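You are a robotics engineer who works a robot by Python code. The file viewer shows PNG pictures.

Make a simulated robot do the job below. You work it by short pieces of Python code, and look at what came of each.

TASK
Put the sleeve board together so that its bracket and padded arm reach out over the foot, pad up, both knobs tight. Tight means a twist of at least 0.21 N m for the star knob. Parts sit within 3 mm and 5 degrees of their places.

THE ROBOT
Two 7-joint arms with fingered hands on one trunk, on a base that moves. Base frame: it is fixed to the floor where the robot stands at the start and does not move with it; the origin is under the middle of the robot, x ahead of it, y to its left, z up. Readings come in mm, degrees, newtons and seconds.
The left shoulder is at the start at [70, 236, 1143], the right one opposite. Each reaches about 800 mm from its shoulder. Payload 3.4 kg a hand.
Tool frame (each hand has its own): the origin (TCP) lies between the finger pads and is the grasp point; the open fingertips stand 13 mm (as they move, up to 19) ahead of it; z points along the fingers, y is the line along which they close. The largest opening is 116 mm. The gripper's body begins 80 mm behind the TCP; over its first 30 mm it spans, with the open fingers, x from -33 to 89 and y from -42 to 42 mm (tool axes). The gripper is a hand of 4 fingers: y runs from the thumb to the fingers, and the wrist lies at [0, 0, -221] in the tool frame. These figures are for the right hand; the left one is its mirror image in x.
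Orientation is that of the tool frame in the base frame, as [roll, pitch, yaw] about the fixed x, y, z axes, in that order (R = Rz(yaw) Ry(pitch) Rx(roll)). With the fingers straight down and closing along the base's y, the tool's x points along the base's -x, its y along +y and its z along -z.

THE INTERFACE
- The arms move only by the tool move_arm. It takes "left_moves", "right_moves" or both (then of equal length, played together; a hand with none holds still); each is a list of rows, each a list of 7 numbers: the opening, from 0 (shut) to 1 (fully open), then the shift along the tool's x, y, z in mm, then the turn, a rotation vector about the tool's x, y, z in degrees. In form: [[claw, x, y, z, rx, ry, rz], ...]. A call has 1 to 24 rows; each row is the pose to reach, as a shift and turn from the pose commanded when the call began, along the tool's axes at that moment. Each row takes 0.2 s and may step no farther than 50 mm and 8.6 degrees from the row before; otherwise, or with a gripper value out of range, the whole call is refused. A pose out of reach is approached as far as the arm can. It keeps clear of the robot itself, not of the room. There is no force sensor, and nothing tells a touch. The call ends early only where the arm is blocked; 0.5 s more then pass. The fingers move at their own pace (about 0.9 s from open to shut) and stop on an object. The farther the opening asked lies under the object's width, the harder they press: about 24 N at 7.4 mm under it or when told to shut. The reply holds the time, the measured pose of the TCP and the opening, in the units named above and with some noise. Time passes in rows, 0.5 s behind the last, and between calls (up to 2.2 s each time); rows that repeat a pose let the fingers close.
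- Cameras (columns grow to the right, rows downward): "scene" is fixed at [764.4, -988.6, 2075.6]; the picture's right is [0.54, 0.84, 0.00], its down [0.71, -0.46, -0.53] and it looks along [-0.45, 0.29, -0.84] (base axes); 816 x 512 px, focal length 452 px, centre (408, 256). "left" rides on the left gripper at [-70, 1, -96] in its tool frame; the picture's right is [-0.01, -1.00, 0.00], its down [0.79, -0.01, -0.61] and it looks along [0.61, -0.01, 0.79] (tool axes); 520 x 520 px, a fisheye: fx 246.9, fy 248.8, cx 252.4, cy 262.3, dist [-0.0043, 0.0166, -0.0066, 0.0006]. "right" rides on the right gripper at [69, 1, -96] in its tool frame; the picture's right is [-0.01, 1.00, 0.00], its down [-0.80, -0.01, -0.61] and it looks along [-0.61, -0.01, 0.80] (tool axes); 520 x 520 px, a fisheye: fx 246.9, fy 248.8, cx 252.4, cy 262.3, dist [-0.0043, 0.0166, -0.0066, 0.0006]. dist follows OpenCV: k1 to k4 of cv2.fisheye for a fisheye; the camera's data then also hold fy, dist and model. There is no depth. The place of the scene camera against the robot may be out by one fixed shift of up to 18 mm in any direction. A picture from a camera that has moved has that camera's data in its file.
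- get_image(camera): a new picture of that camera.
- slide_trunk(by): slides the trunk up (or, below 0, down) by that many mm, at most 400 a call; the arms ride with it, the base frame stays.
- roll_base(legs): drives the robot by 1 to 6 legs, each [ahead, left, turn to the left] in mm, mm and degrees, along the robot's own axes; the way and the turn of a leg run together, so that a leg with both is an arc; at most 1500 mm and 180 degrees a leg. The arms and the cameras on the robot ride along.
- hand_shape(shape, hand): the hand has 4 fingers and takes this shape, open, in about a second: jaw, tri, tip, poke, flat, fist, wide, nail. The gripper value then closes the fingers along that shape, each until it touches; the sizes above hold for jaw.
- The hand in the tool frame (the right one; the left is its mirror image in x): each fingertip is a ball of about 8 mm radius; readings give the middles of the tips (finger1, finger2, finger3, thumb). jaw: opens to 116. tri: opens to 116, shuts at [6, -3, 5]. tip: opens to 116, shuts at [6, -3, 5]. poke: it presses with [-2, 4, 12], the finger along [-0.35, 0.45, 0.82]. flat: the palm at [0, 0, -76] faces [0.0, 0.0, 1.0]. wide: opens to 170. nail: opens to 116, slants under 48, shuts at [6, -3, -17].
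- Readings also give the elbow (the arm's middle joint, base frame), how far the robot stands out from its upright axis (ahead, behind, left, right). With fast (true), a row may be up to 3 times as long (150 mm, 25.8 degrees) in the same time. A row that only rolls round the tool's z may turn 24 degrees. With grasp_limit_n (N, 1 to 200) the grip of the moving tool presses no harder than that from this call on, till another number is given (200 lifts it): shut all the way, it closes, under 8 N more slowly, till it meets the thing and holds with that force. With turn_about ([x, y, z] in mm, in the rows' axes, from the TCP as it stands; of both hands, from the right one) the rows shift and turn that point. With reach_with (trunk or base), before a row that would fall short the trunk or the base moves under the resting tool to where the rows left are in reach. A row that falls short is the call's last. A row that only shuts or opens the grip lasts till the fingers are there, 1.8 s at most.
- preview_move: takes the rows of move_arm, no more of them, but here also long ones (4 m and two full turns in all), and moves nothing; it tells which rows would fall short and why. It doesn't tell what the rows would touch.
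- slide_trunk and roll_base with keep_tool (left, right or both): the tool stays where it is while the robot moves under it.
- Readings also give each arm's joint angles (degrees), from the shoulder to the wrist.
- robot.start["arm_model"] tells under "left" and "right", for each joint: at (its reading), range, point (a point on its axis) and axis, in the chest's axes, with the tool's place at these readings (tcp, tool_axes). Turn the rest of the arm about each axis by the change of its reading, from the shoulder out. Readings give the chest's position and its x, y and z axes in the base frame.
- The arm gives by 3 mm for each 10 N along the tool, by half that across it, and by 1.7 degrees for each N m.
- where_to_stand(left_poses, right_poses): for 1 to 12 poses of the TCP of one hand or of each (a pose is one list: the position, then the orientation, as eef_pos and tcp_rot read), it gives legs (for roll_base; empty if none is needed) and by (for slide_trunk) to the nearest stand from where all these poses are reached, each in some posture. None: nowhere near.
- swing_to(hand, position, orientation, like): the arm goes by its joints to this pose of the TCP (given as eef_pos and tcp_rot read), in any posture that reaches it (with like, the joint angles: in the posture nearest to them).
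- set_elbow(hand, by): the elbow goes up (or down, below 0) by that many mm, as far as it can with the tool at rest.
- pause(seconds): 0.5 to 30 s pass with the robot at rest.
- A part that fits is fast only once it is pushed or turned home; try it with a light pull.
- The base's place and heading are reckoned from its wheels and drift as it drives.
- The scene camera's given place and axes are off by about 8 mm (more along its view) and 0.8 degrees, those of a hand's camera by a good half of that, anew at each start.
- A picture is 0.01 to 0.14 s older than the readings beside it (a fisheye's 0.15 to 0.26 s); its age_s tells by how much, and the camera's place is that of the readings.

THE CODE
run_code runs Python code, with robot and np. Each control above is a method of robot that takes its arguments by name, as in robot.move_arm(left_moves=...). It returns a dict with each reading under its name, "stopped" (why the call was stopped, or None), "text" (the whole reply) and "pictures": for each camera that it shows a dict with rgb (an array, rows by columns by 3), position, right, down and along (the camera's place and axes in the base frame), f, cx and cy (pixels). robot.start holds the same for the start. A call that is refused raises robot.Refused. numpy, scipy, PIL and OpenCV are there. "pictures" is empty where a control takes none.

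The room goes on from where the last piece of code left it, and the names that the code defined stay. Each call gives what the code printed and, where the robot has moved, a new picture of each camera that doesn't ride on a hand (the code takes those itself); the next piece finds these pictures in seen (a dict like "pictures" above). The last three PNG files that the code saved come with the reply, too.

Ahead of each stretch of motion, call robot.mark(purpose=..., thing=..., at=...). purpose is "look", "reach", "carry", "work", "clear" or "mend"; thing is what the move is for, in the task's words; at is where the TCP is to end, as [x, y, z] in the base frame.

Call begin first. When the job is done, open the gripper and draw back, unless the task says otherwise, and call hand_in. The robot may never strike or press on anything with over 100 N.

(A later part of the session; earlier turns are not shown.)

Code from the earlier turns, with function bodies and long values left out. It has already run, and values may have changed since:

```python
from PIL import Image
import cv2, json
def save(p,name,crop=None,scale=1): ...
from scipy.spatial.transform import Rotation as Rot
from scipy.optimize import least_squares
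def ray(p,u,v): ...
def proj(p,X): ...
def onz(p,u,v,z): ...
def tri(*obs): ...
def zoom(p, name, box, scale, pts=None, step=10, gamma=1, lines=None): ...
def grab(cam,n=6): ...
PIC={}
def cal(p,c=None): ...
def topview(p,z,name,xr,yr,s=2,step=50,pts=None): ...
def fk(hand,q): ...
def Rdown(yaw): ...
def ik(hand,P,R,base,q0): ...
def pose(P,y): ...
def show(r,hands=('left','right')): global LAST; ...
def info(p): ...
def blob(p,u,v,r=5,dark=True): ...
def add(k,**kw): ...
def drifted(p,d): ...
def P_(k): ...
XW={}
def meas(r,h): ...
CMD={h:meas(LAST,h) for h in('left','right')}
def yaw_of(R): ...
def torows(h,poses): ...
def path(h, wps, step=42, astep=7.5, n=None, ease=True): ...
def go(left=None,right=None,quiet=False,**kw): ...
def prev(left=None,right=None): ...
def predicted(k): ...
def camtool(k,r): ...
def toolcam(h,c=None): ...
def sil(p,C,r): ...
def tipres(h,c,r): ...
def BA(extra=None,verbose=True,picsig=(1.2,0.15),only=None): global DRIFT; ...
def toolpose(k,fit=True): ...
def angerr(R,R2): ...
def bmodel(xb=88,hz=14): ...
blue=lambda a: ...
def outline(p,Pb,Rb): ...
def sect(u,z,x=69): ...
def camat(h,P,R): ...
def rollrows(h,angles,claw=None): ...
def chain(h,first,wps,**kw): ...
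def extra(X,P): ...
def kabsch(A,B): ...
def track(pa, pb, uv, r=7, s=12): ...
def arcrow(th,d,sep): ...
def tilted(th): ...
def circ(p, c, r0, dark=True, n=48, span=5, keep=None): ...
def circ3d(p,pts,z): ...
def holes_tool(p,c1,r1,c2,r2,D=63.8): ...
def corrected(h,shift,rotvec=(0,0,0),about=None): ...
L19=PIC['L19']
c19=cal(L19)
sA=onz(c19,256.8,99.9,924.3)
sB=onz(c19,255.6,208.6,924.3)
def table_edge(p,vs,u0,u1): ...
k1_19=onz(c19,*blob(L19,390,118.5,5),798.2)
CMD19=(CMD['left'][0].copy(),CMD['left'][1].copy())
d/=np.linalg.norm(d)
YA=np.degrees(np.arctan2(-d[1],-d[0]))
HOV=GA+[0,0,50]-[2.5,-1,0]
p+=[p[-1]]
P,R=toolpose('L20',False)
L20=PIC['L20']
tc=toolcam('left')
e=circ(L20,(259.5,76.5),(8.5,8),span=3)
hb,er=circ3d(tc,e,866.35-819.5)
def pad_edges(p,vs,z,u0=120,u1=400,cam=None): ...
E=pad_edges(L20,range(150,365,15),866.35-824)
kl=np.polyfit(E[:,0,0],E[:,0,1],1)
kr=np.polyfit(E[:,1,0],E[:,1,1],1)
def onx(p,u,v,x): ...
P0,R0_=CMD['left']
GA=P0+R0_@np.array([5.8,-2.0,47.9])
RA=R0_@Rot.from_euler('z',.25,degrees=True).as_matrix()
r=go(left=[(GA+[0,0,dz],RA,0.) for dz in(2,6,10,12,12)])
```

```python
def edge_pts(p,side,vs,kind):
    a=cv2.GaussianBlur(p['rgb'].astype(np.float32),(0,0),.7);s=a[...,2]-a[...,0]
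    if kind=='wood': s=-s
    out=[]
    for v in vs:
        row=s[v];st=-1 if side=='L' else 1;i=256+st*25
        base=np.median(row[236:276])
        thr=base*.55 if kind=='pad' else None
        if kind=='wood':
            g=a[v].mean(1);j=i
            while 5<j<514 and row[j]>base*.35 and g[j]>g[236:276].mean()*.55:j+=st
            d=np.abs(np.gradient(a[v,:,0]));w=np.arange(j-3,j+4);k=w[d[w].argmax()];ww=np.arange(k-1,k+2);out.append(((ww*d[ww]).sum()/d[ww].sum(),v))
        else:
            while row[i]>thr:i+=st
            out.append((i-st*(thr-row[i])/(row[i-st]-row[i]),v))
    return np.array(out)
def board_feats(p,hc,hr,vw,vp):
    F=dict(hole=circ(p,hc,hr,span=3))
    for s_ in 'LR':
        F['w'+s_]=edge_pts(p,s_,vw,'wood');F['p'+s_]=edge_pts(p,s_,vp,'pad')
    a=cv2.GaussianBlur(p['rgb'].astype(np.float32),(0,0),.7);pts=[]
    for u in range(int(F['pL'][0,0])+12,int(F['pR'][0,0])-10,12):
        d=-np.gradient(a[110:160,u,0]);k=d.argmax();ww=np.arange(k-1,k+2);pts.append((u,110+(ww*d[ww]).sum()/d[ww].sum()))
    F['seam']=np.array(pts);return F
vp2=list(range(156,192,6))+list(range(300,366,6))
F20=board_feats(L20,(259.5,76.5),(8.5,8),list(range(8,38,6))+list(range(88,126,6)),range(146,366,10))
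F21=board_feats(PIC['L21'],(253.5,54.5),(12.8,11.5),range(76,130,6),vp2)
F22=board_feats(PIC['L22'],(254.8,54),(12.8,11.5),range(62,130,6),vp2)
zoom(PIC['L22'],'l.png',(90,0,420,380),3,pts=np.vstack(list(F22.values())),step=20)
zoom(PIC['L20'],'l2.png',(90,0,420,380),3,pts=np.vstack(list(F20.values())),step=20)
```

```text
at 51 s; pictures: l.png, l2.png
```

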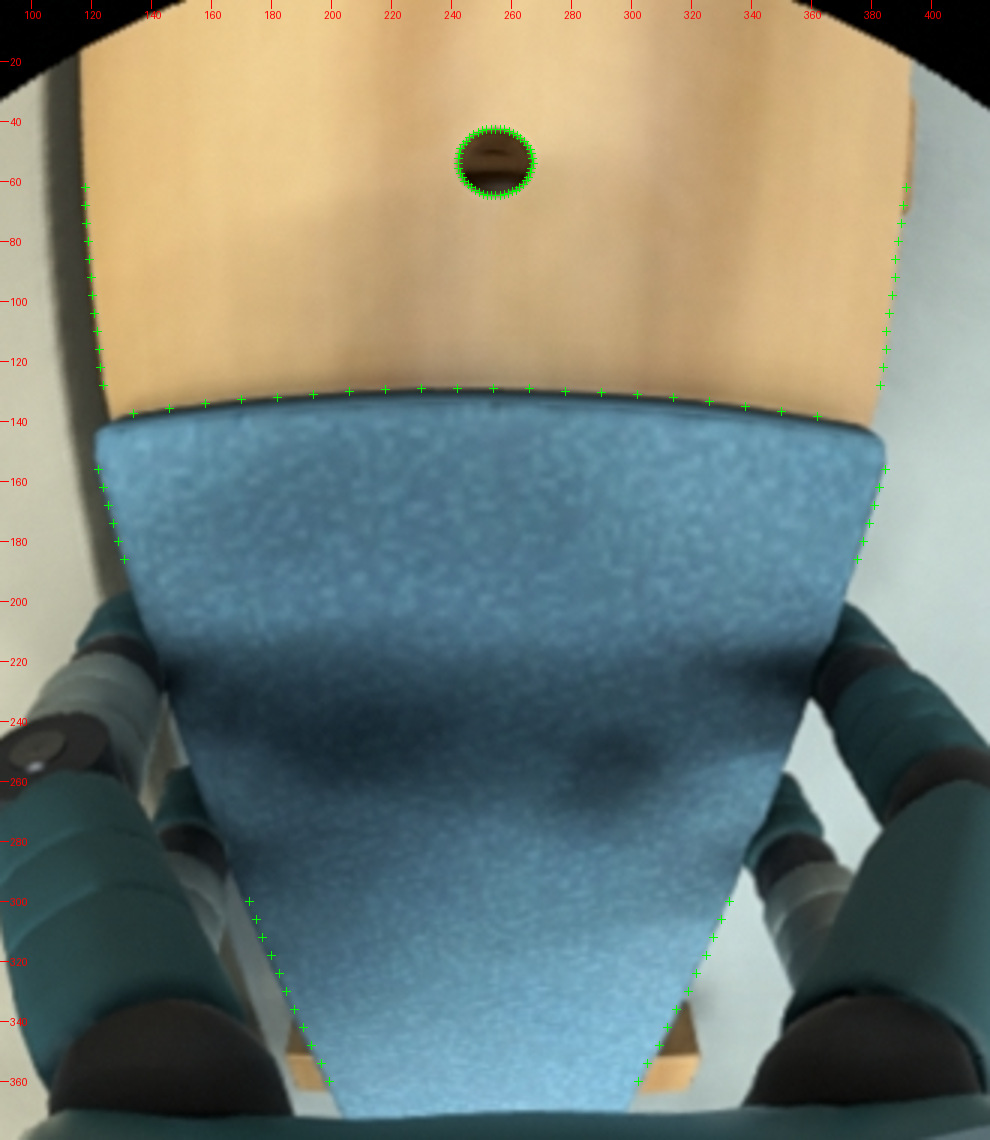

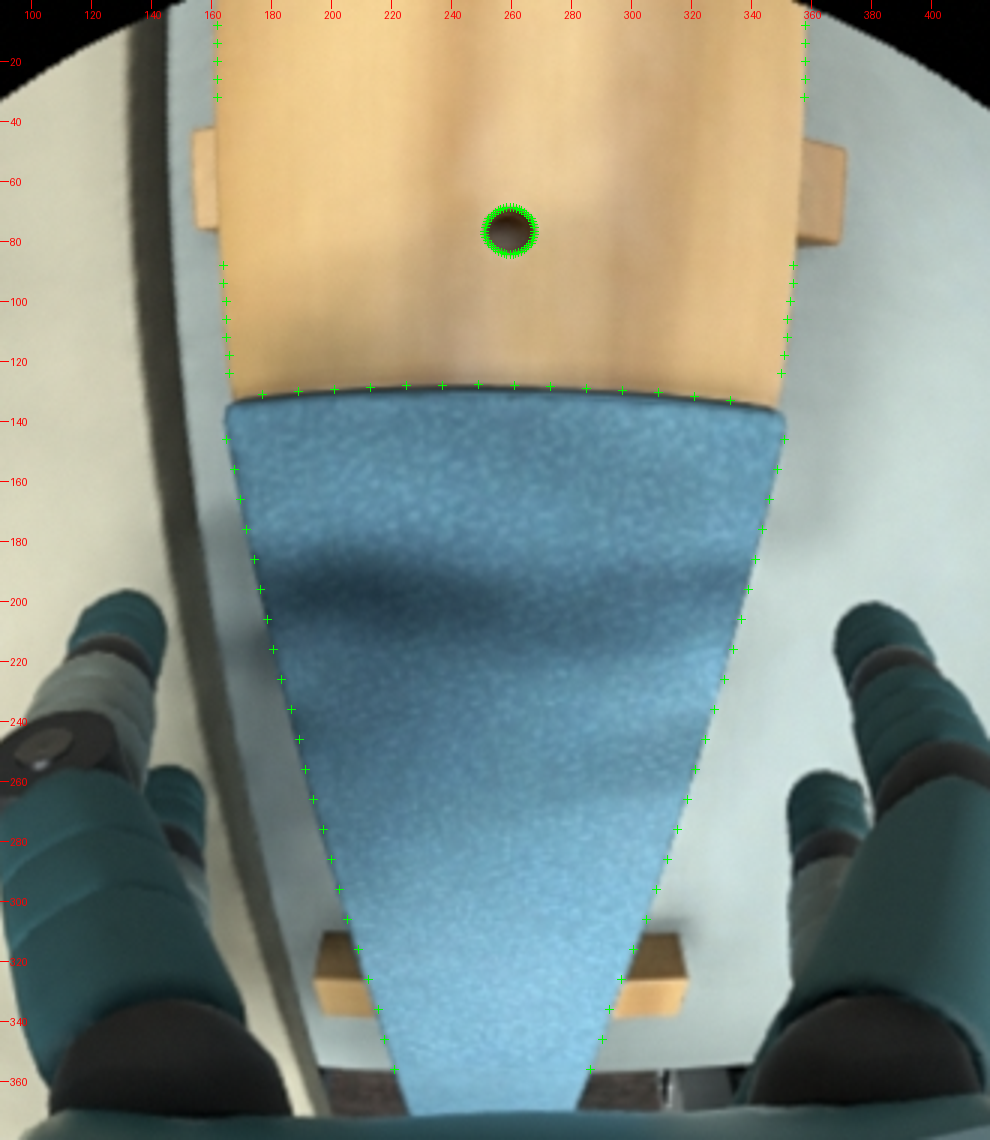

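```python
def board_res(F,pose,m):
    R=Rot.from_euler('xyz',pose[3:],degrees=True).as_matrix();t=pose[:3];res=[]
    for k,pts in F.items():
        z=-4.5 if k[0]=='p' else 0
        for u,v in pts:
            o,d=RAYC(u,v);o=R.T@(o-t);d=R.T@d;q=o+d*(z-o[2])/d[2]
            if k=='hole':res.append((np.hypot(q[0],q[1])-m[5])*.6)
            elif k=='seam':res.append(q[0]-m[4])
            elif k[0]=='w':res.append(abs(q[1])-m[0]-m[1]*q[0])
            else:res.append((abs(q[1])-m[2]-m[3]*q[0])*(1 if q[0]<120 else .6))
    return np.array(res)
import functools
@functools.lru_cache(None)
def RAYC(u,v): return ray(tc,u,v)
def f(x): return np.r_[board_res(F20,np.r_[x[0],x[1],46.85,0,0,x[2]],x[3:])]
s=least_squares(f,[-82,-2,0,56,0,59,-.09,30,4.6],loss='soft_l1',f_scale=.2);BMOD=s.x[3:];print(s.x,np.abs(s.fun).mean())
def board_pose(F,x0=(-88,0,-1,0,0,0)):
    s=least_squares(lambda x:board_res(F,x,BMOD),x0,loss='soft_l1',f_scale=.2)
    sd=np.sqrt(np.diag(np.linalg.inv(s.jac.T@s.jac)))*.15;print(s.x,sd,np.abs(s.fun).mean());return s.x
board_pose(F20,(-82,-2,47,0,0,0));board_pose(F21);BP=board_pose(F22)
```

```text
[-82.22  -2.46   0.21  54.79  -0.    58.5   -0.09  30.67   4.58] 0.1252143078051531
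[-82.22  -2.28  46.89   0.67   0.01   0.2 ] [0.03 0.05 0.08 0.18 0.06 0.02] 0.11042319902193883
[-86.76   1.35  -0.51   0.27  -0.15   0.17] [0.03 0.05 0.08 0.13 0.06 0.03] 0.09821921485429753
[-87.06   0.89  -0.83   0.09  -0.84   0.25] [0.03 0.05 0.06 0.12 0.06 0.03] 0.08377803516877043
at 51 s; pictures: none, as the robot has not moved
```

```python
P19,R19=toolpose('L19',False)
offP=P19-CMD19[0];offR=R19@CMD19[1].T;print(offP,np.degrees(Rot.from_matrix(offR).as_rotvec()))
Rbt=Rot.from_euler('xyz',[BP[3]-.3,BP[4]+.05,BP[5]],degrees=True).as_matrix()
Rboard=Rdown(180-93.57);Rtrue=Rboard@Rbt.T
Ptrue=np.array([sB[0],sB[1],924.3+10+16.5])-Rtrue@BP[:3]
T=Ptrue-offP;Rt=offR.T@Rtrue;print(T,yaw_of(Rt))
p=path('left',[(GA+[-3,-8,110],0,0),(GA+[-18,-80,152],14,0),((T[0]+12,T[1]+70,T[2]+16),73,0),(T,Rt,0)],step=30,astep=6.5);p+=[p[-1]];print(len(p))
for P,R,c in p: print(P.round(0),round(yaw_of(R)),(P+R@[275,0,0]).round(0),(P+R@[-188,0,0]).round(0))
prev(left=p)
prev(left=p[::2]+[(T+[0,0,-41],Rt,0),(T+[0,0,30],Rt,1)])
```

```text
[ 0.64 -1.28 -0.43] [0.06 0.05 0.18]
[ 606.26 -465.28  951.61] 86.5020217479684
20
[695. -59. 845.] -4 [420. -41. 845.] [882. -72. 845.]
[694. -60. 875.] -3 [420. -45. 875.] [882. -71. 875.]
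[693. -63. 905.] -2 [418. -54. 905.] [881. -69. 905.]
[691. -69. 933.] 1 [416. -72. 933.] [879. -67. 933.]
[687. -90. 953.] 5 [ 413. -113.  953.] [874. -75. 953.]
[ 682. -116.  966.] 10 [ 410. -162.  966.] [867. -85. 966.]
[ 676. -145.  971.] 15 [ 410. -217.  971.] [857. -96. 971.]
[ 669. -174.  971.] 22 [ 413. -275.  971.] [ 844. -105.  971.]
[ 662. -202.  970.] 28 [ 420. -331.  970.] [ 829. -114.  970.]
[ 656. -229.  970.] 34 [ 429. -384.  970.] [ 811. -123.  970.]
[ 649. -256.  970.] 41 [ 441. -435.  970.] [ 792. -133.  970.]
[ 643. -282.  970.] 47 [ 456. -484.  970.] [ 771. -144.  970.]
[ 637. -309.  969.] 54 [ 474. -531.  969.] [ 748. -158.  969.]
[ 630. -337.  969.] 60 [ 493. -575.  969.] [ 724. -174.  969.]
[ 624. -365.  968.] 67 [ 515. -617.  968.] [ 699. -193.  968.]
[ 618. -394.  968.] 73 [ 537. -657.  968.] [ 674. -215.  968.]
[ 613. -423.  964.] 79 [ 559. -692.  965.] [ 651. -239.  963.]
[ 609. -451.  956.] 84 [ 579. -725.  959.] [ 629. -264.  954.]
[ 606. -465.  952.] 87 [ 589. -740.  956.] [ 618. -278.  949.]
[ 606. -465.  952.] 87 [ 589. -740.  956.] [ 618. -278.  949.]
every row is in reach
left fingertips at the last pose, as now bent (base frame): [[546.0, -443.0, 946.0], [548.0, -482.0, 945.0], [659.0, -488.0, 947.0], [665.0, -452.0, 946.0]]
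every row is in reach
left fingertips at the last pose, as now bent (base frame): [[546.0, -443.0, 976.0], [548.0, -482.0, 975.0], [659.0, -488.0, 977.0], [665.0, -452.0, 976.0]]
at 51 s; pictures: scene
```

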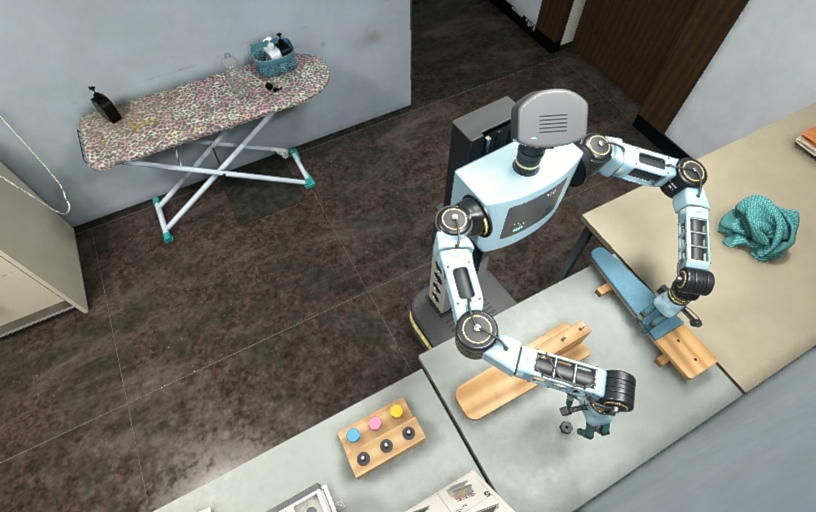

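```python
robot.mark(purpose='carry',thing='padded arm',at=T.tolist())
p=[(GA+[0,0,22],RA,0.)]+p
r=go(left=p);print(r['left_fingertips'])
PIC['L23']=grab('left',1);PIC['R23']=grab('right',1)
P,R=toolpose('L23',False);print(P,yaw_of(R),angerr(R,Rdown(yaw_of(R))))
zoom(PIC['L23'],'l.png',(230,30,280,80),12,gamma=.6)
save(PIC['L23'],'l2.png',None,2)
zoom(PIC['R23'],'r.png',(380,200,520,400),6,gamma=.7)
```

```text
t 55.2 stopped: None base [204.6, -312.1, 0.2] chest [210.3, -312.6, 1164.3]
  left [607.9, -468.0, 951.5] [-179.8, -0.2, -93.4] open 101.6 q [88.7, -14.1, -86.9, 68.6, -92.8, 92.4, 79.1]
   err left [ 1.6 -2.7 -0.1] [0.65 0.02 0.1 ]
[[-19.1, 63.2, 5.4], [19.1, 59.2, 6.4], [18.9, -52.1, 5.1], [-17.9, -56.1, 5.3]]
[ 606.13 -467.19  950.69] 86.52808206364742 [-0.25 -0.18 -0.  ]
at 55 s; pictures: scene, l.png, l2.png, r.png
```

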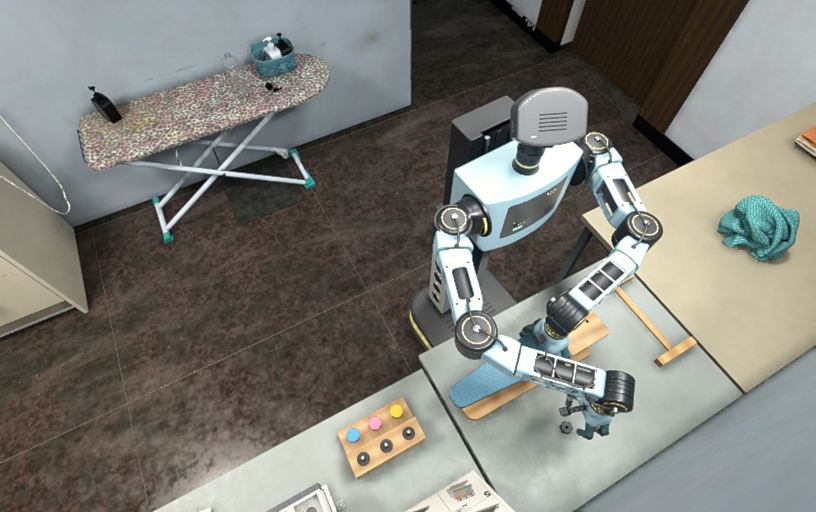

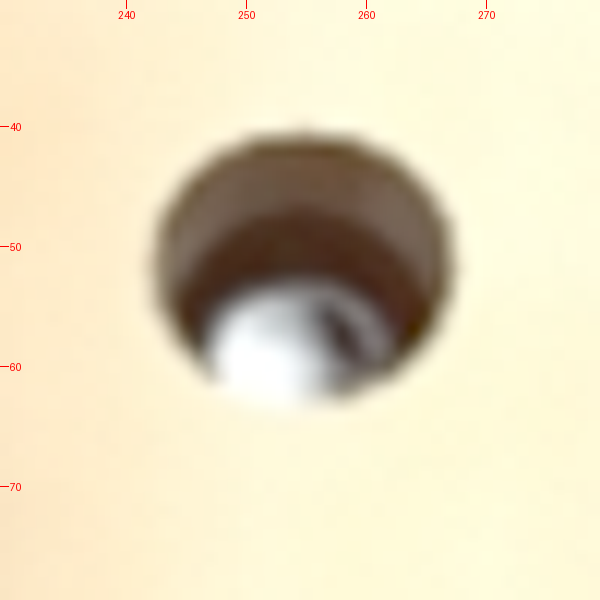

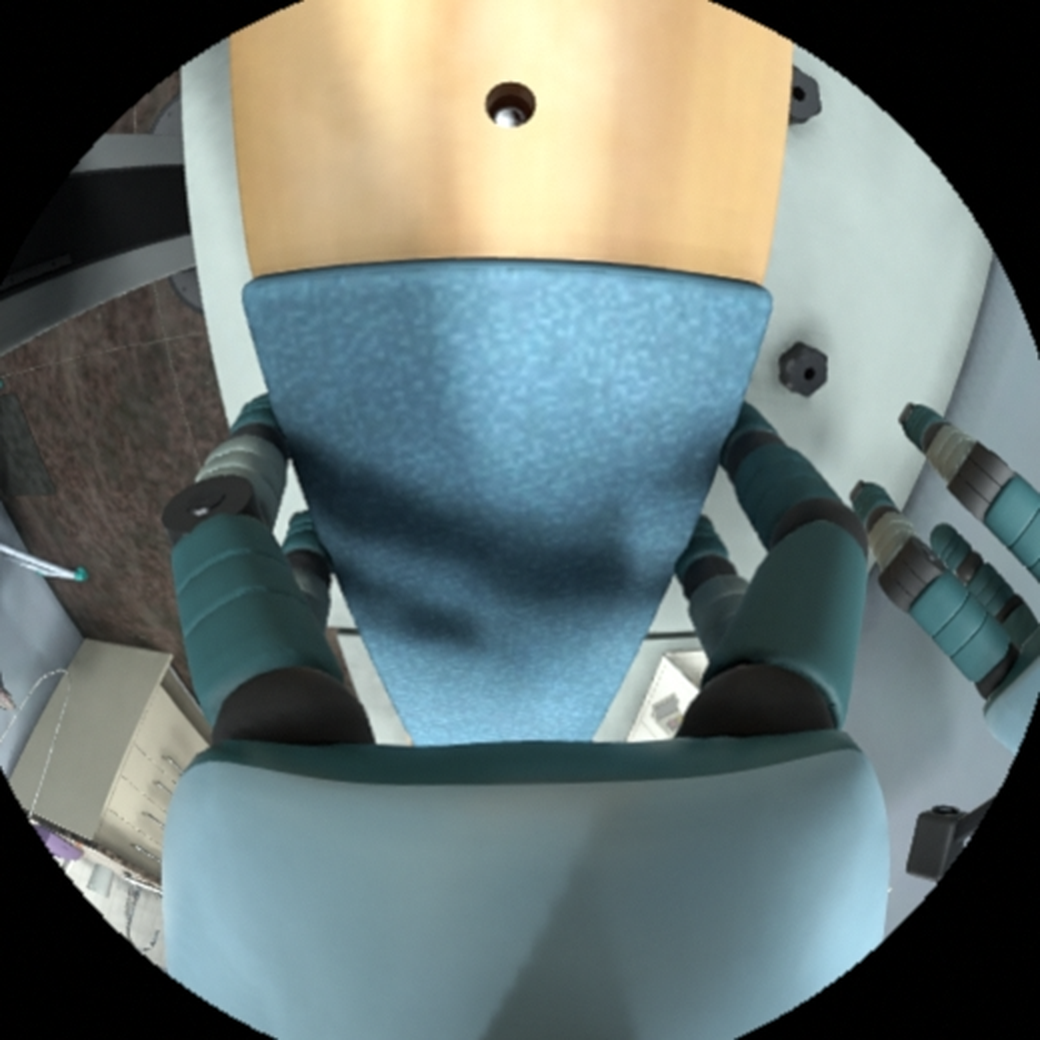

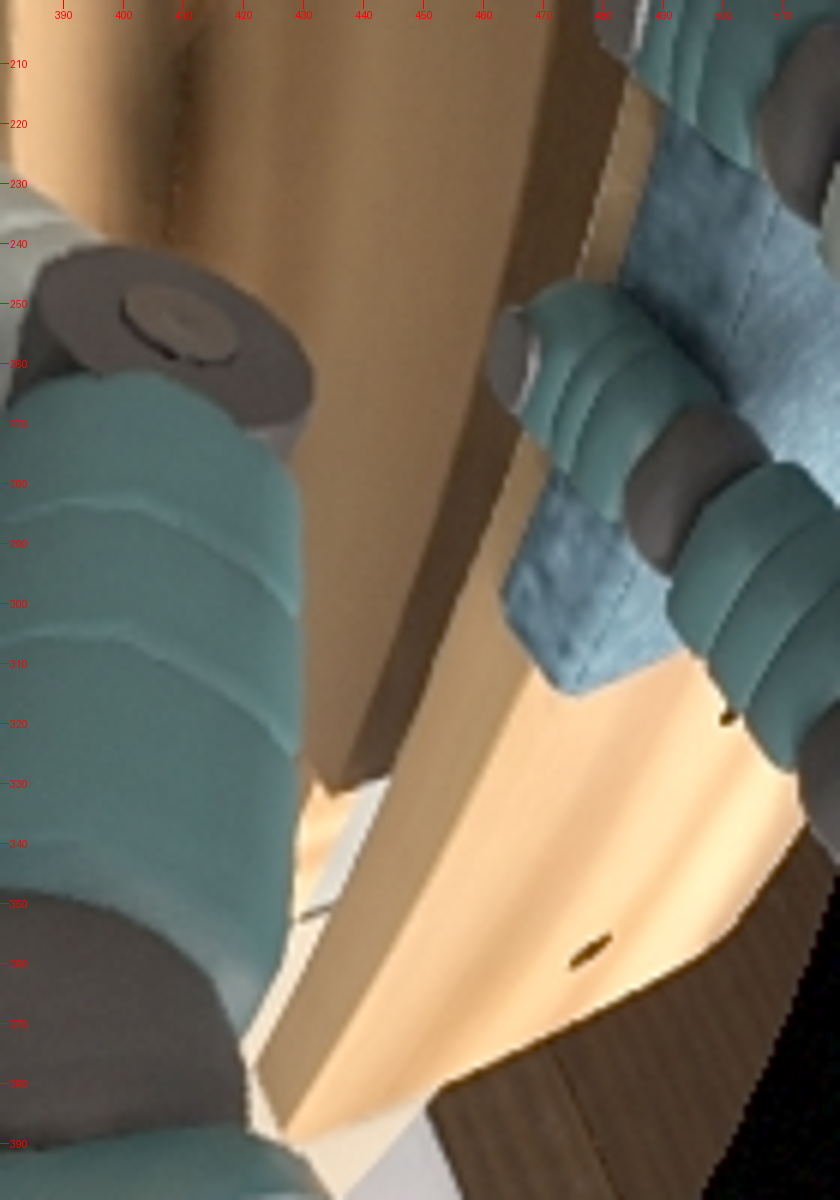

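```python
def arm_state(k,hc=(254.8,51.8),stud_guess=(254.5,60.3),sr=(8.4,7.6)):
    p=PIC[k];F=board_feats(p,hc,(12.8,11.5),range(68,130,6),list(range(156,192,6))+list(range(300,366,6)))
    bp=board_pose(F);P,R=toolpose(k,False)
    Rb_=R@Rot.from_euler('xyz',[bp[3]-.3,bp[4]+.05,bp[5]],degrees=True).as_matrix();top=P+R@bp[:3]
    print('holeB top',top,'yaw',yaw_of(Rb_)-180,'tilt',angerr(Rb_,Rdown(yaw_of(Rb_))))
    return F,top,Rb_
F23,top,Rb_=arm_state('L23')
L23=PIC['L23'];c23=cal(L23)
e=circ(L23,(254.5,60.3),(8.4,7.6),dark=False,span=2.5,keep=lambda a:3.3<a<5.9)
Q=np.array([onz(c23,u,v,923.3)[:2] for u,v in e]);s=least_squares(lambda x:np.linalg.norm(Q-x,axis=1)-3.9,Q.mean(0)+[0,-2],loss='soft_l1',f_scale=.1);print('stud',s.x,s.fun.round(1),circ3d(c23,e,923.3),onz(c23,254.5,60.3,924))
print('bottom',top+Rb_@[0,0,16.5])
print('edge',table_edge(L23,list(range(40,62,3))+list(range(125,190,4)),80,112))
print('k1',onz(c23,*blob(L23,399.5,46.5,4),798.2),k1_19,'k2',onz(c23,*blob(L23,404.7,187,4),798.2),XW['k2'],XW['k1'])
zoom(L23,'l.png',(230,30,280,80),12,gamma=.6,pts=e)
print('right cam: hole A',onz(P_('R7'),477.7,358,top[2]+1),proj(P_('R7'),top+Rb_@[-63.9,0,0]))
```

```text
[-87.51   0.8   -1.53   0.72  -1.65   0.53] [0.04 0.06 0.08 0.14 0.05 0.03] 0.14411329672260897
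holeB top [ 610.63 -379.78  951.85] yaw -94.01161721071013 tilt [ 1.32 -0.71  0.01]
stud [ 611.16 -379.03] [-0.1 -0.1  0.   0.   0.2 -0.   0.1 -0.  -0.2 -0.2 -0.1  0.1  0.1  0.2  0.1  0.1 -0.  -0.1 -0.1 -0.2] (array([ 611.14, -378.72,    3.66]), 0.08339355149888328) [ 610.89 -378.85  924.  ]
bottom [ 610.83 -379.4   935.36]
edge (4.717559229286993, 429.80502883540055, 0.37243080330904377)
k1 [ 762.4  -328.23  798.2 ] [ 763.13 -328.42  798.2 ] k2 [ 788.64 -489.76  798.2 ] [ 787.4  -489.48  798.19] [ 759.79 -327.31  798.16]
right cam: hole A [ 609.91 -309.65  952.85] [476.26 357.34]
at 55 s; pictures: l.png
```

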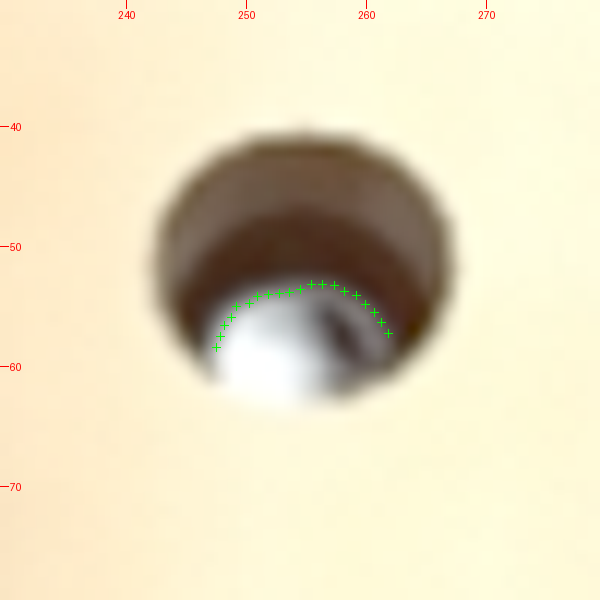

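```python
botB=top+Rb_@[0,0,16.5]
Pn,Rn=corrected('left',[.3,.5,-8],[-1.3,.4,.35],botB)
p=path('left',[(Pn,Rn,0)],n=2);p+=[p[-1]]
r=go(left=p)
PIC['L24']=grab('left',1);PIC['R24']=grab('right',1)
F24,top,Rb_=arm_state('L24');botB=top+Rb_@[0,0,16.5];print(botB)
L24=PIC['L24'];c24=cal(L24)
print('edge',table_edge(L24,list(range(40,62,3))+list(range(125,190,4)),76,110))
zoom(L24,'l.png',(230,30,280,80),12,gamma=.6,lines=[proj(c24,np.array([botB[0],botB[1],923.5])+3.8*np.c_[np.cos(np.linspace(0,6.3,30)),np.sin(np.linspace(0,6.3,30)),np.zeros(30)])])
```

```text
t 57.1 stopped: None base [204.6, -312.1, 0.2] chest [210.3, -312.7, 1164.3]
  left [608.7, -464.2, 944.9] [-180.0, -1.9, -93.4] open 101.6 q [87.6, -12.0, -86.9, 71.0, -93.2, 90.6, 79.5]
   err left [ 1.5  0.2 -0.7] [ 0.27 -0.08 -0.25]
[-87.55   0.91  -1.99   0.37  -1.88   0.5 ] [0.03 0.06 0.11 0.15 0.06 0.03] 0.15804087687662435
holeB top [ 610.43 -377.07  943.3 ] yaw -93.9102387393341 tilt [-0.14 -0.02 -0.  ]
[ 610.43 -377.11  926.8 ]
edge (4.5821681990386445, 427.6421263665343, 0.4393720716251437)
at 57 s; pictures: scene, l.png
```

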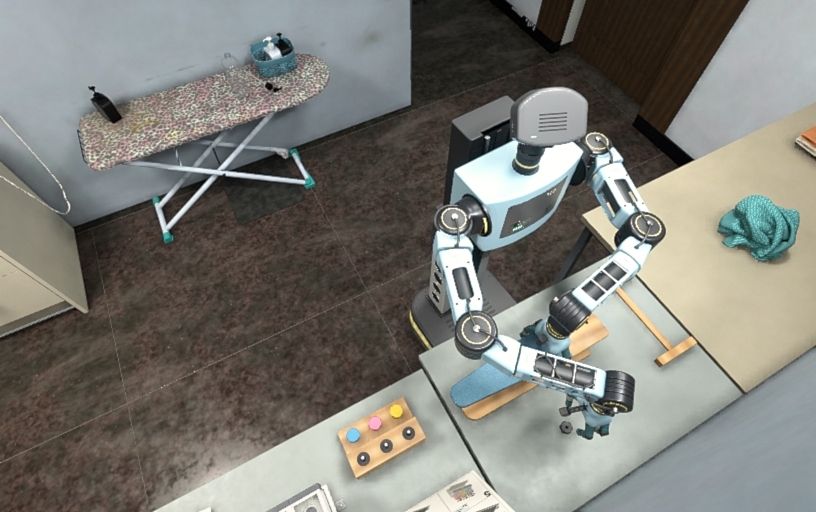

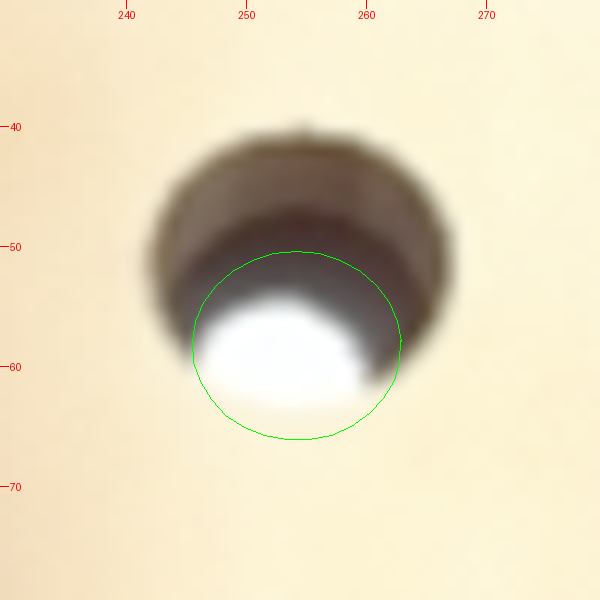

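```python
P1,R1_=corrected('left',[-.3,-.8,0],[0,0,.3],botB)
robot.mark(purpose='carry',thing='padded arm (onto the studs)',at=(P1+[0,0,-32]).tolist())
r=go(left=[(P1+[0,0,dz],R1_,0.) for dz in(-.5,-2.5,-5,-8,-10,-10)])
PIC['L25']=grab('left',1);PIC['R25']=grab('right',1)
F25,top,Rb_=arm_state('L25');botB=top+Rb_@[0,0,16.5];print(botB)
zoom(PIC['L25'],'l.png',(230,30,280,80),12,gamma=.6)
zoom(PIC['R25'],'r.png',(380,200,520,400),6,gamma=.7)
```

```text
t 58.7 stopped: None base [204.6, -312.1, 0.2] chest [210.3, -312.7, 1164.3]
  left [608.7, -467.5, 935.2] [179.8, -1.9, -92.9] open 101.6 q [86.7, -12.3, -87.7, 70.3, -93.7, 89.7, 79.5]
   err left [ 1.3 -2.3 -0.4] [ 0.28  0.12 -0.06]
[-87.48   0.95  -2.18   0.22  -1.99   0.46] [0.03 0.05 0.08 0.13 0.05 0.03] 0.12488599510157453
holeB top [ 611.78 -379.14  933.6 ] yaw -93.30415108297595 tilt [-0.03  0.26  0.  ]
[ 611.71 -379.15  917.1 ]
at 59 s; pictures: scene, l.png, r.png
```

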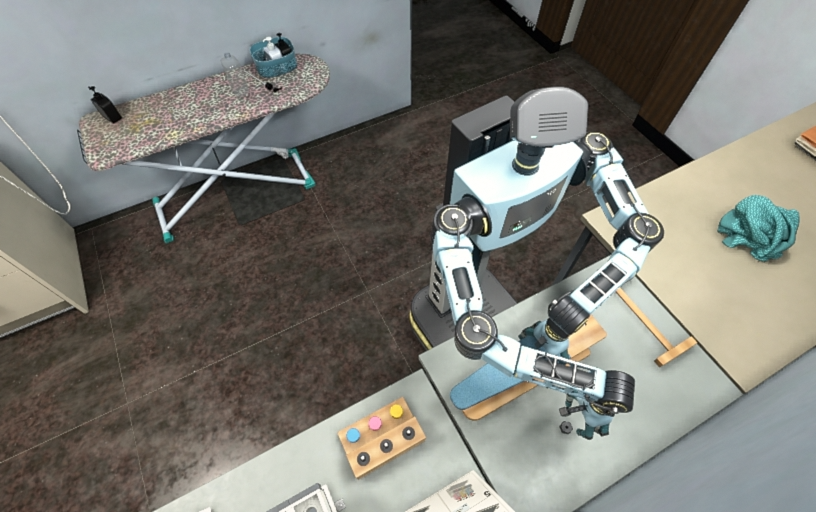

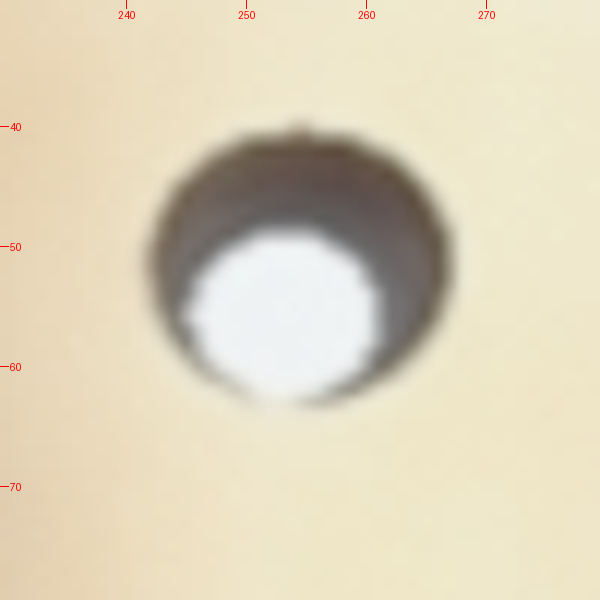

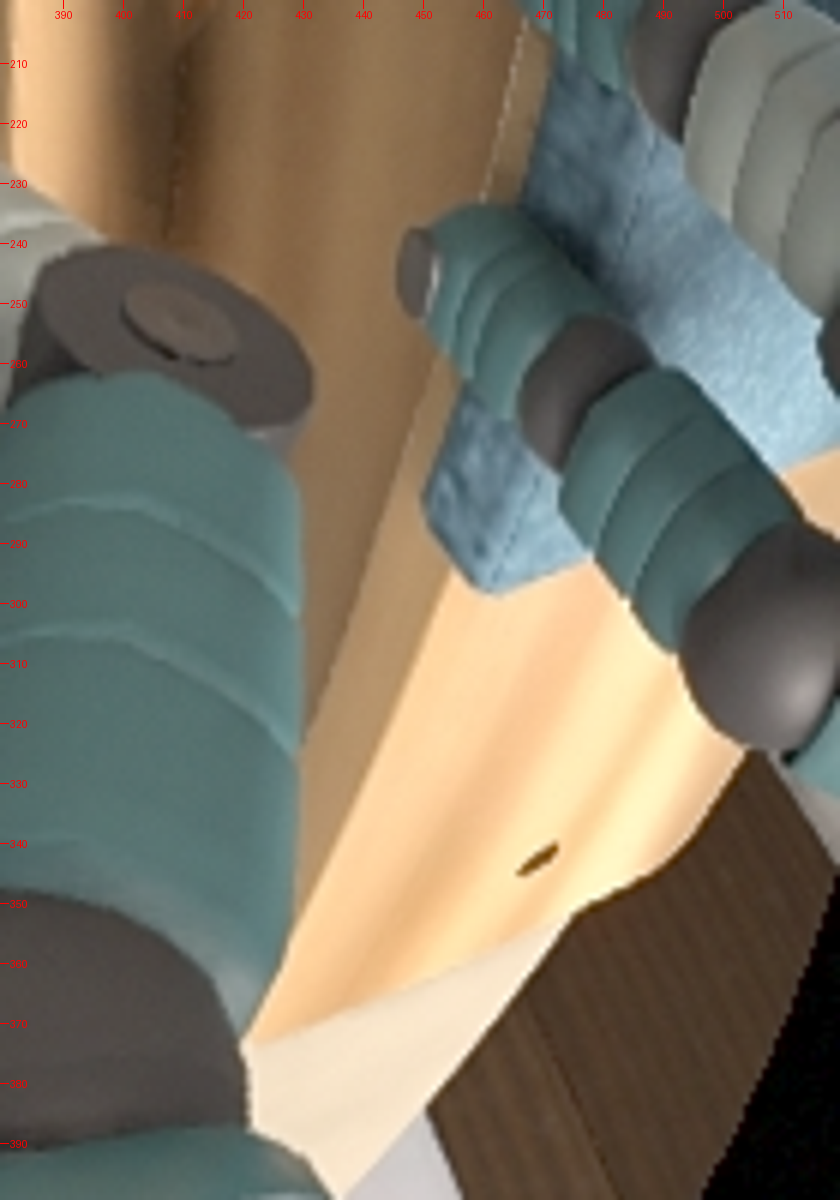

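```python
P1,R1_=corrected('left',[-.3,0,0])
r=go(left=[(P1+[0,0,dz],R1_,0.) for dz in(-3,-9,-15,-19.5,-22,-23,-23)])
PIC['L26']=grab('left',1);PIC['R26']=grab('right',1)
P,R=toolpose('L26',False);print(P)
F26=board_feats(PIC['L26'],(254.8,51.8),(12.8,11.5),range(68,130,6),list(range(156,192,6))+list(range(300,366,6)));del F26['hole']
bp=board_pose(F26,(-87.5,.9,-2,0,-2,.5));print(P+R@bp[:3])
save(PIC['L26'],'l.png',None,2)
zoom(PIC['R26'],'r.png',(380,140,520,400),5,gamma=.7)
```

```text
t 60.1 stopped: None base [204.6, -312.2, 0.2] chest [209.3, -312.5, 1166.1]
  left [607.9, -468.5, 917.7] [179.7, -1.3, -93.0] open 101.6 q [85.2, -13.0, -89.5, 69.1, -94.6, 88.4, 78.9]
   err left [ 0.8 -3.3  5.1] [ 0.88  0.19 -0.16]
[ 606.44 -468.49  917.43]
[-86.82   0.48 -12.5    0.12  -9.62   1.01] [0.04 0.18 0.06 0.29 0.04 0.03] 0.10930163566209064
[ 610.83 -381.51  927.91]
at 60 s; pictures: scene, l.png, r.png
```

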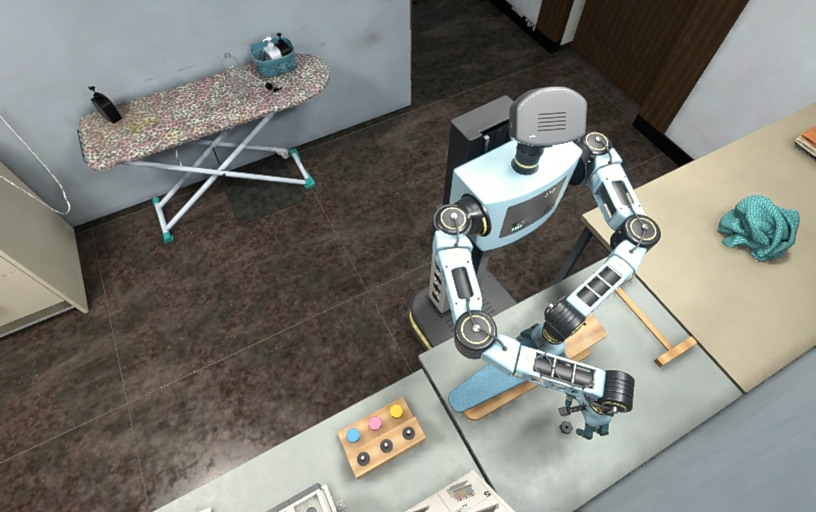

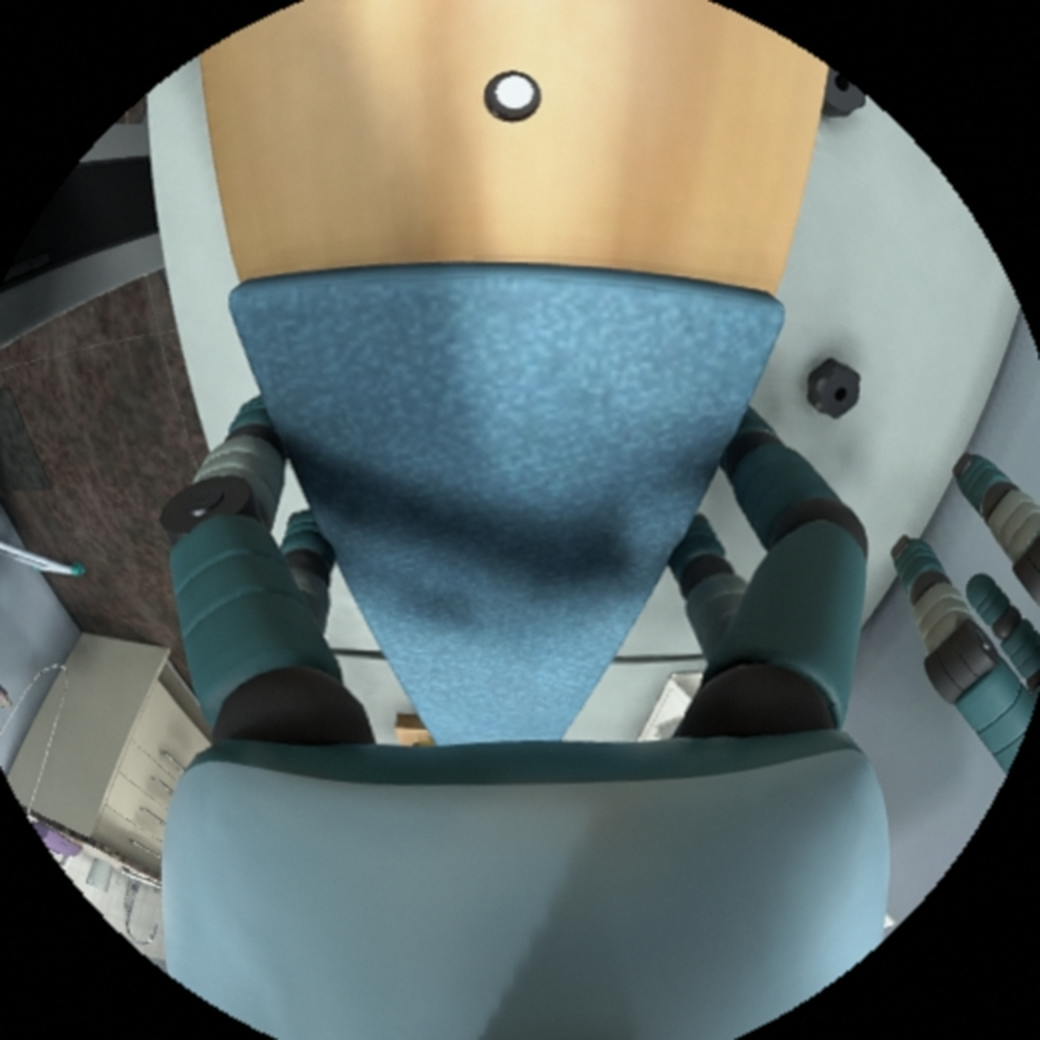

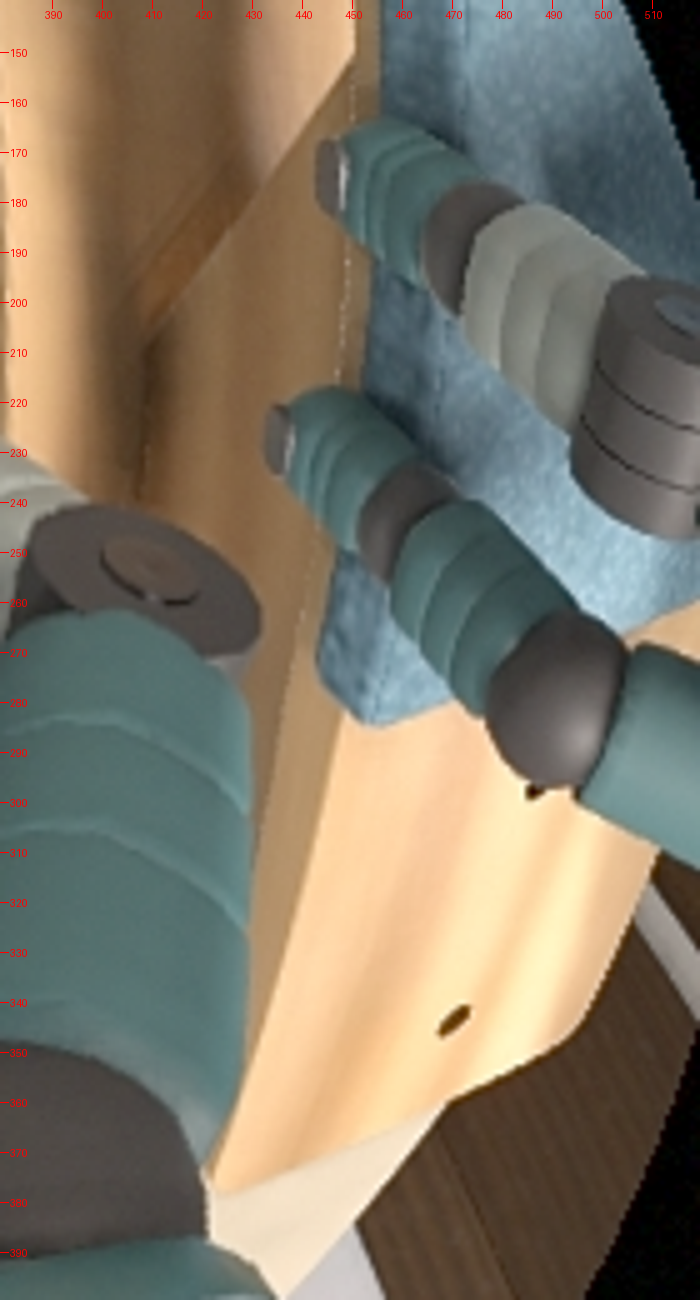

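```python
bp23=np.array([-87.51,.8,-1.53,.42,-1.6,.53]);Rq=Rot.from_euler('xyz',bp23[3:],degrees=True).as_matrix()
for v in(40.7,46.8):
    o,d=ray(tc,254.6,v);o=Rq.T@(o-bp23[:3]);d=Rq.T@d;print(v,o+d*(-4.65-o[0])/d[0])
P,R=toolpose('L26',False)
Rb_=R@Rot.from_euler('xyz',[bp[3]-.3,bp[4]+.05,bp[5]],degrees=True).as_matrix();top=P+R@bp[:3]
print('yaw',yaw_of(Rb_)-180,angerr(Rb_,Rdown(yaw_of(Rb_))))
for n,x in(('A',-63.9),('B',0),('tip',125)):print(n,top+Rb_@[x,0,0],top+Rb_@[x,0,16.5])
c26=cal(PIC['L26']);print('stud B',onz(c26,257,45.6,924.3),'k2',onz(c26,*blob(PIC['L26'],420,197,4),798.2))
# thickness from the right camera: near rear corner, top and bottom
cR=P_('R7')
for k,(a,b) in{'R23':((427,388.7),(422.2,377.8))}.items():
    A=onz(cR,*a,954);o,d=ray(cR,*b);t=((A-o)[:2]@d[:2])/(d[:2]@d[:2]);print(A,o+t*d)
zoom(PIC['R26'],'r.png',(440,270,520,370),10,gamma=.7,pts=[(465.6-1,334.5),(485.8,293.7)])
print(track(PIC['R20'],PIC['R26'],(408,205),9,5),track(PIC['R20'],PIC['R26'],(370,120),11,5))
```

```text
40.7 [-4.65  0.17 -0.04]
46.8 [-4.65  0.15 13.5 ]
yaw -94.14830286671062 [ 8.24 -0.06 -0.04]
A [ 615.5  -318.44  937.05] [ 615.51 -316.07  920.72]
B [ 610.83 -381.51  927.91] [ 610.85 -379.15  911.58]
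tip [ 601.72 -504.89  910.03] [ 601.73 -502.52  893.7 ]
stud B [ 611.22 -379.88  924.3 ] k2 [ 787.64 -490.04  798.2 ]
[ 668.3  -287.39  954.  ] [ 668.86 -287.2   940.15]
((398.77, 212.27), 0.57) ((369.88, 120.14), 0.97)
at 60 s; pictures: r.png
```

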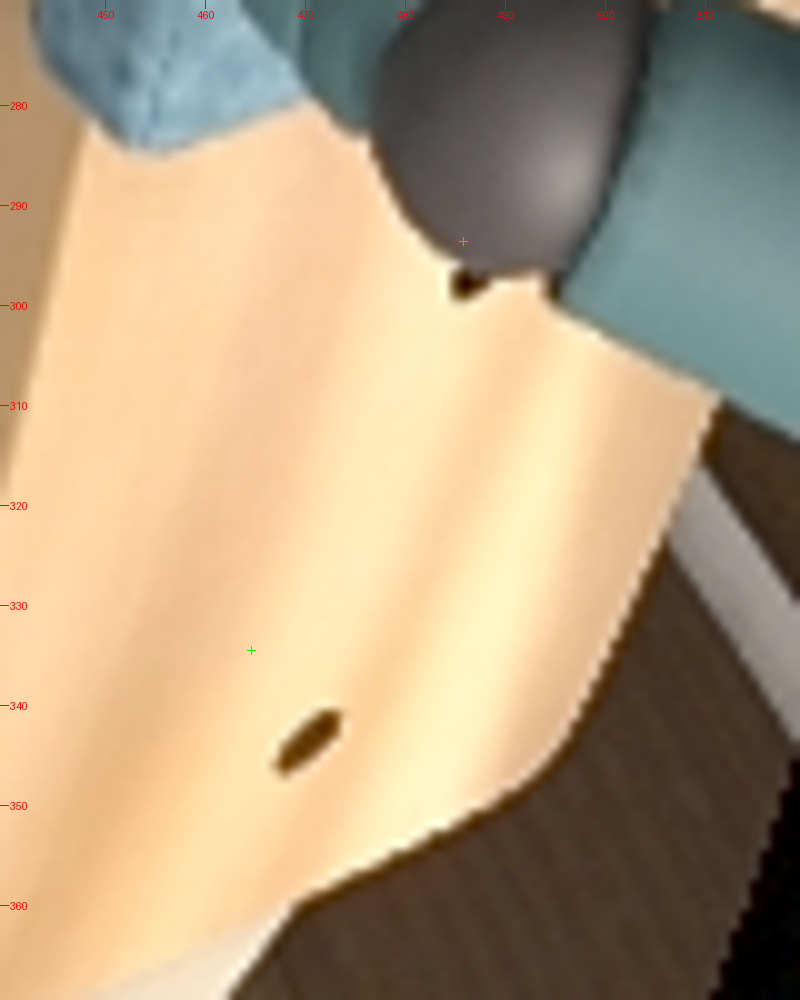

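```python
P1,R1_=CMD['left']
Pu=P1+[0,-1,4.5];Ru=Rot.from_euler('x',.4,degrees=True).as_matrix()@R1_
HOV=np.array([CMD19[0][0]+.3,CMD19[0][1]+2,966.]);RH=CMD19[1]
robot.mark(purpose='mend',thing='padded arm (cocked on the studs)',at=HOV.tolist())
p=chain('left',[(Pu,Ru,0.),(Pu,Ru,1.)],[(Pu+[0,6,30],Ru,1),(HOV+[-2,-35,0],RH,.7),(HOV,RH,.3)],step=24);p+=[p[-1]]
r=go(left=p)
PIC['L27']=grab('left',1);PIC['R27']=grab('right',1)
P,R=toolpose('L27',False);print(P,yaw_of(R))
save(PIC['L27'],'l2.png',None,2)
zoom(PIC['L27'],'l.png',(220,70,290,230),7,gamma=.6)
zoom(PIC['R27'],'r.png',(400,230,520,390),7,gamma=.7,pts=[(465.6-1,334.5),(485.8,293.7)])
```

```text
t 63.1 stopped: None base [204.6, -312.1, 0.2] chest [209.6, -312.6, 1165.8]
  left [610.4, -379.7, 967.9] [-179.9, -0.6, -93.9] open 49.2 q [89.4, 5.1, -85.2, 90.2, -90.8, 94.1, 81.1]
   err left [0.6 0.4 1.9] [-0.11 -0.06 -0.15]
[ 610.47 -379.85  966.27] 86.21876908753654
at 63 s; pictures: scene, l2.png, l.png, r.png
```

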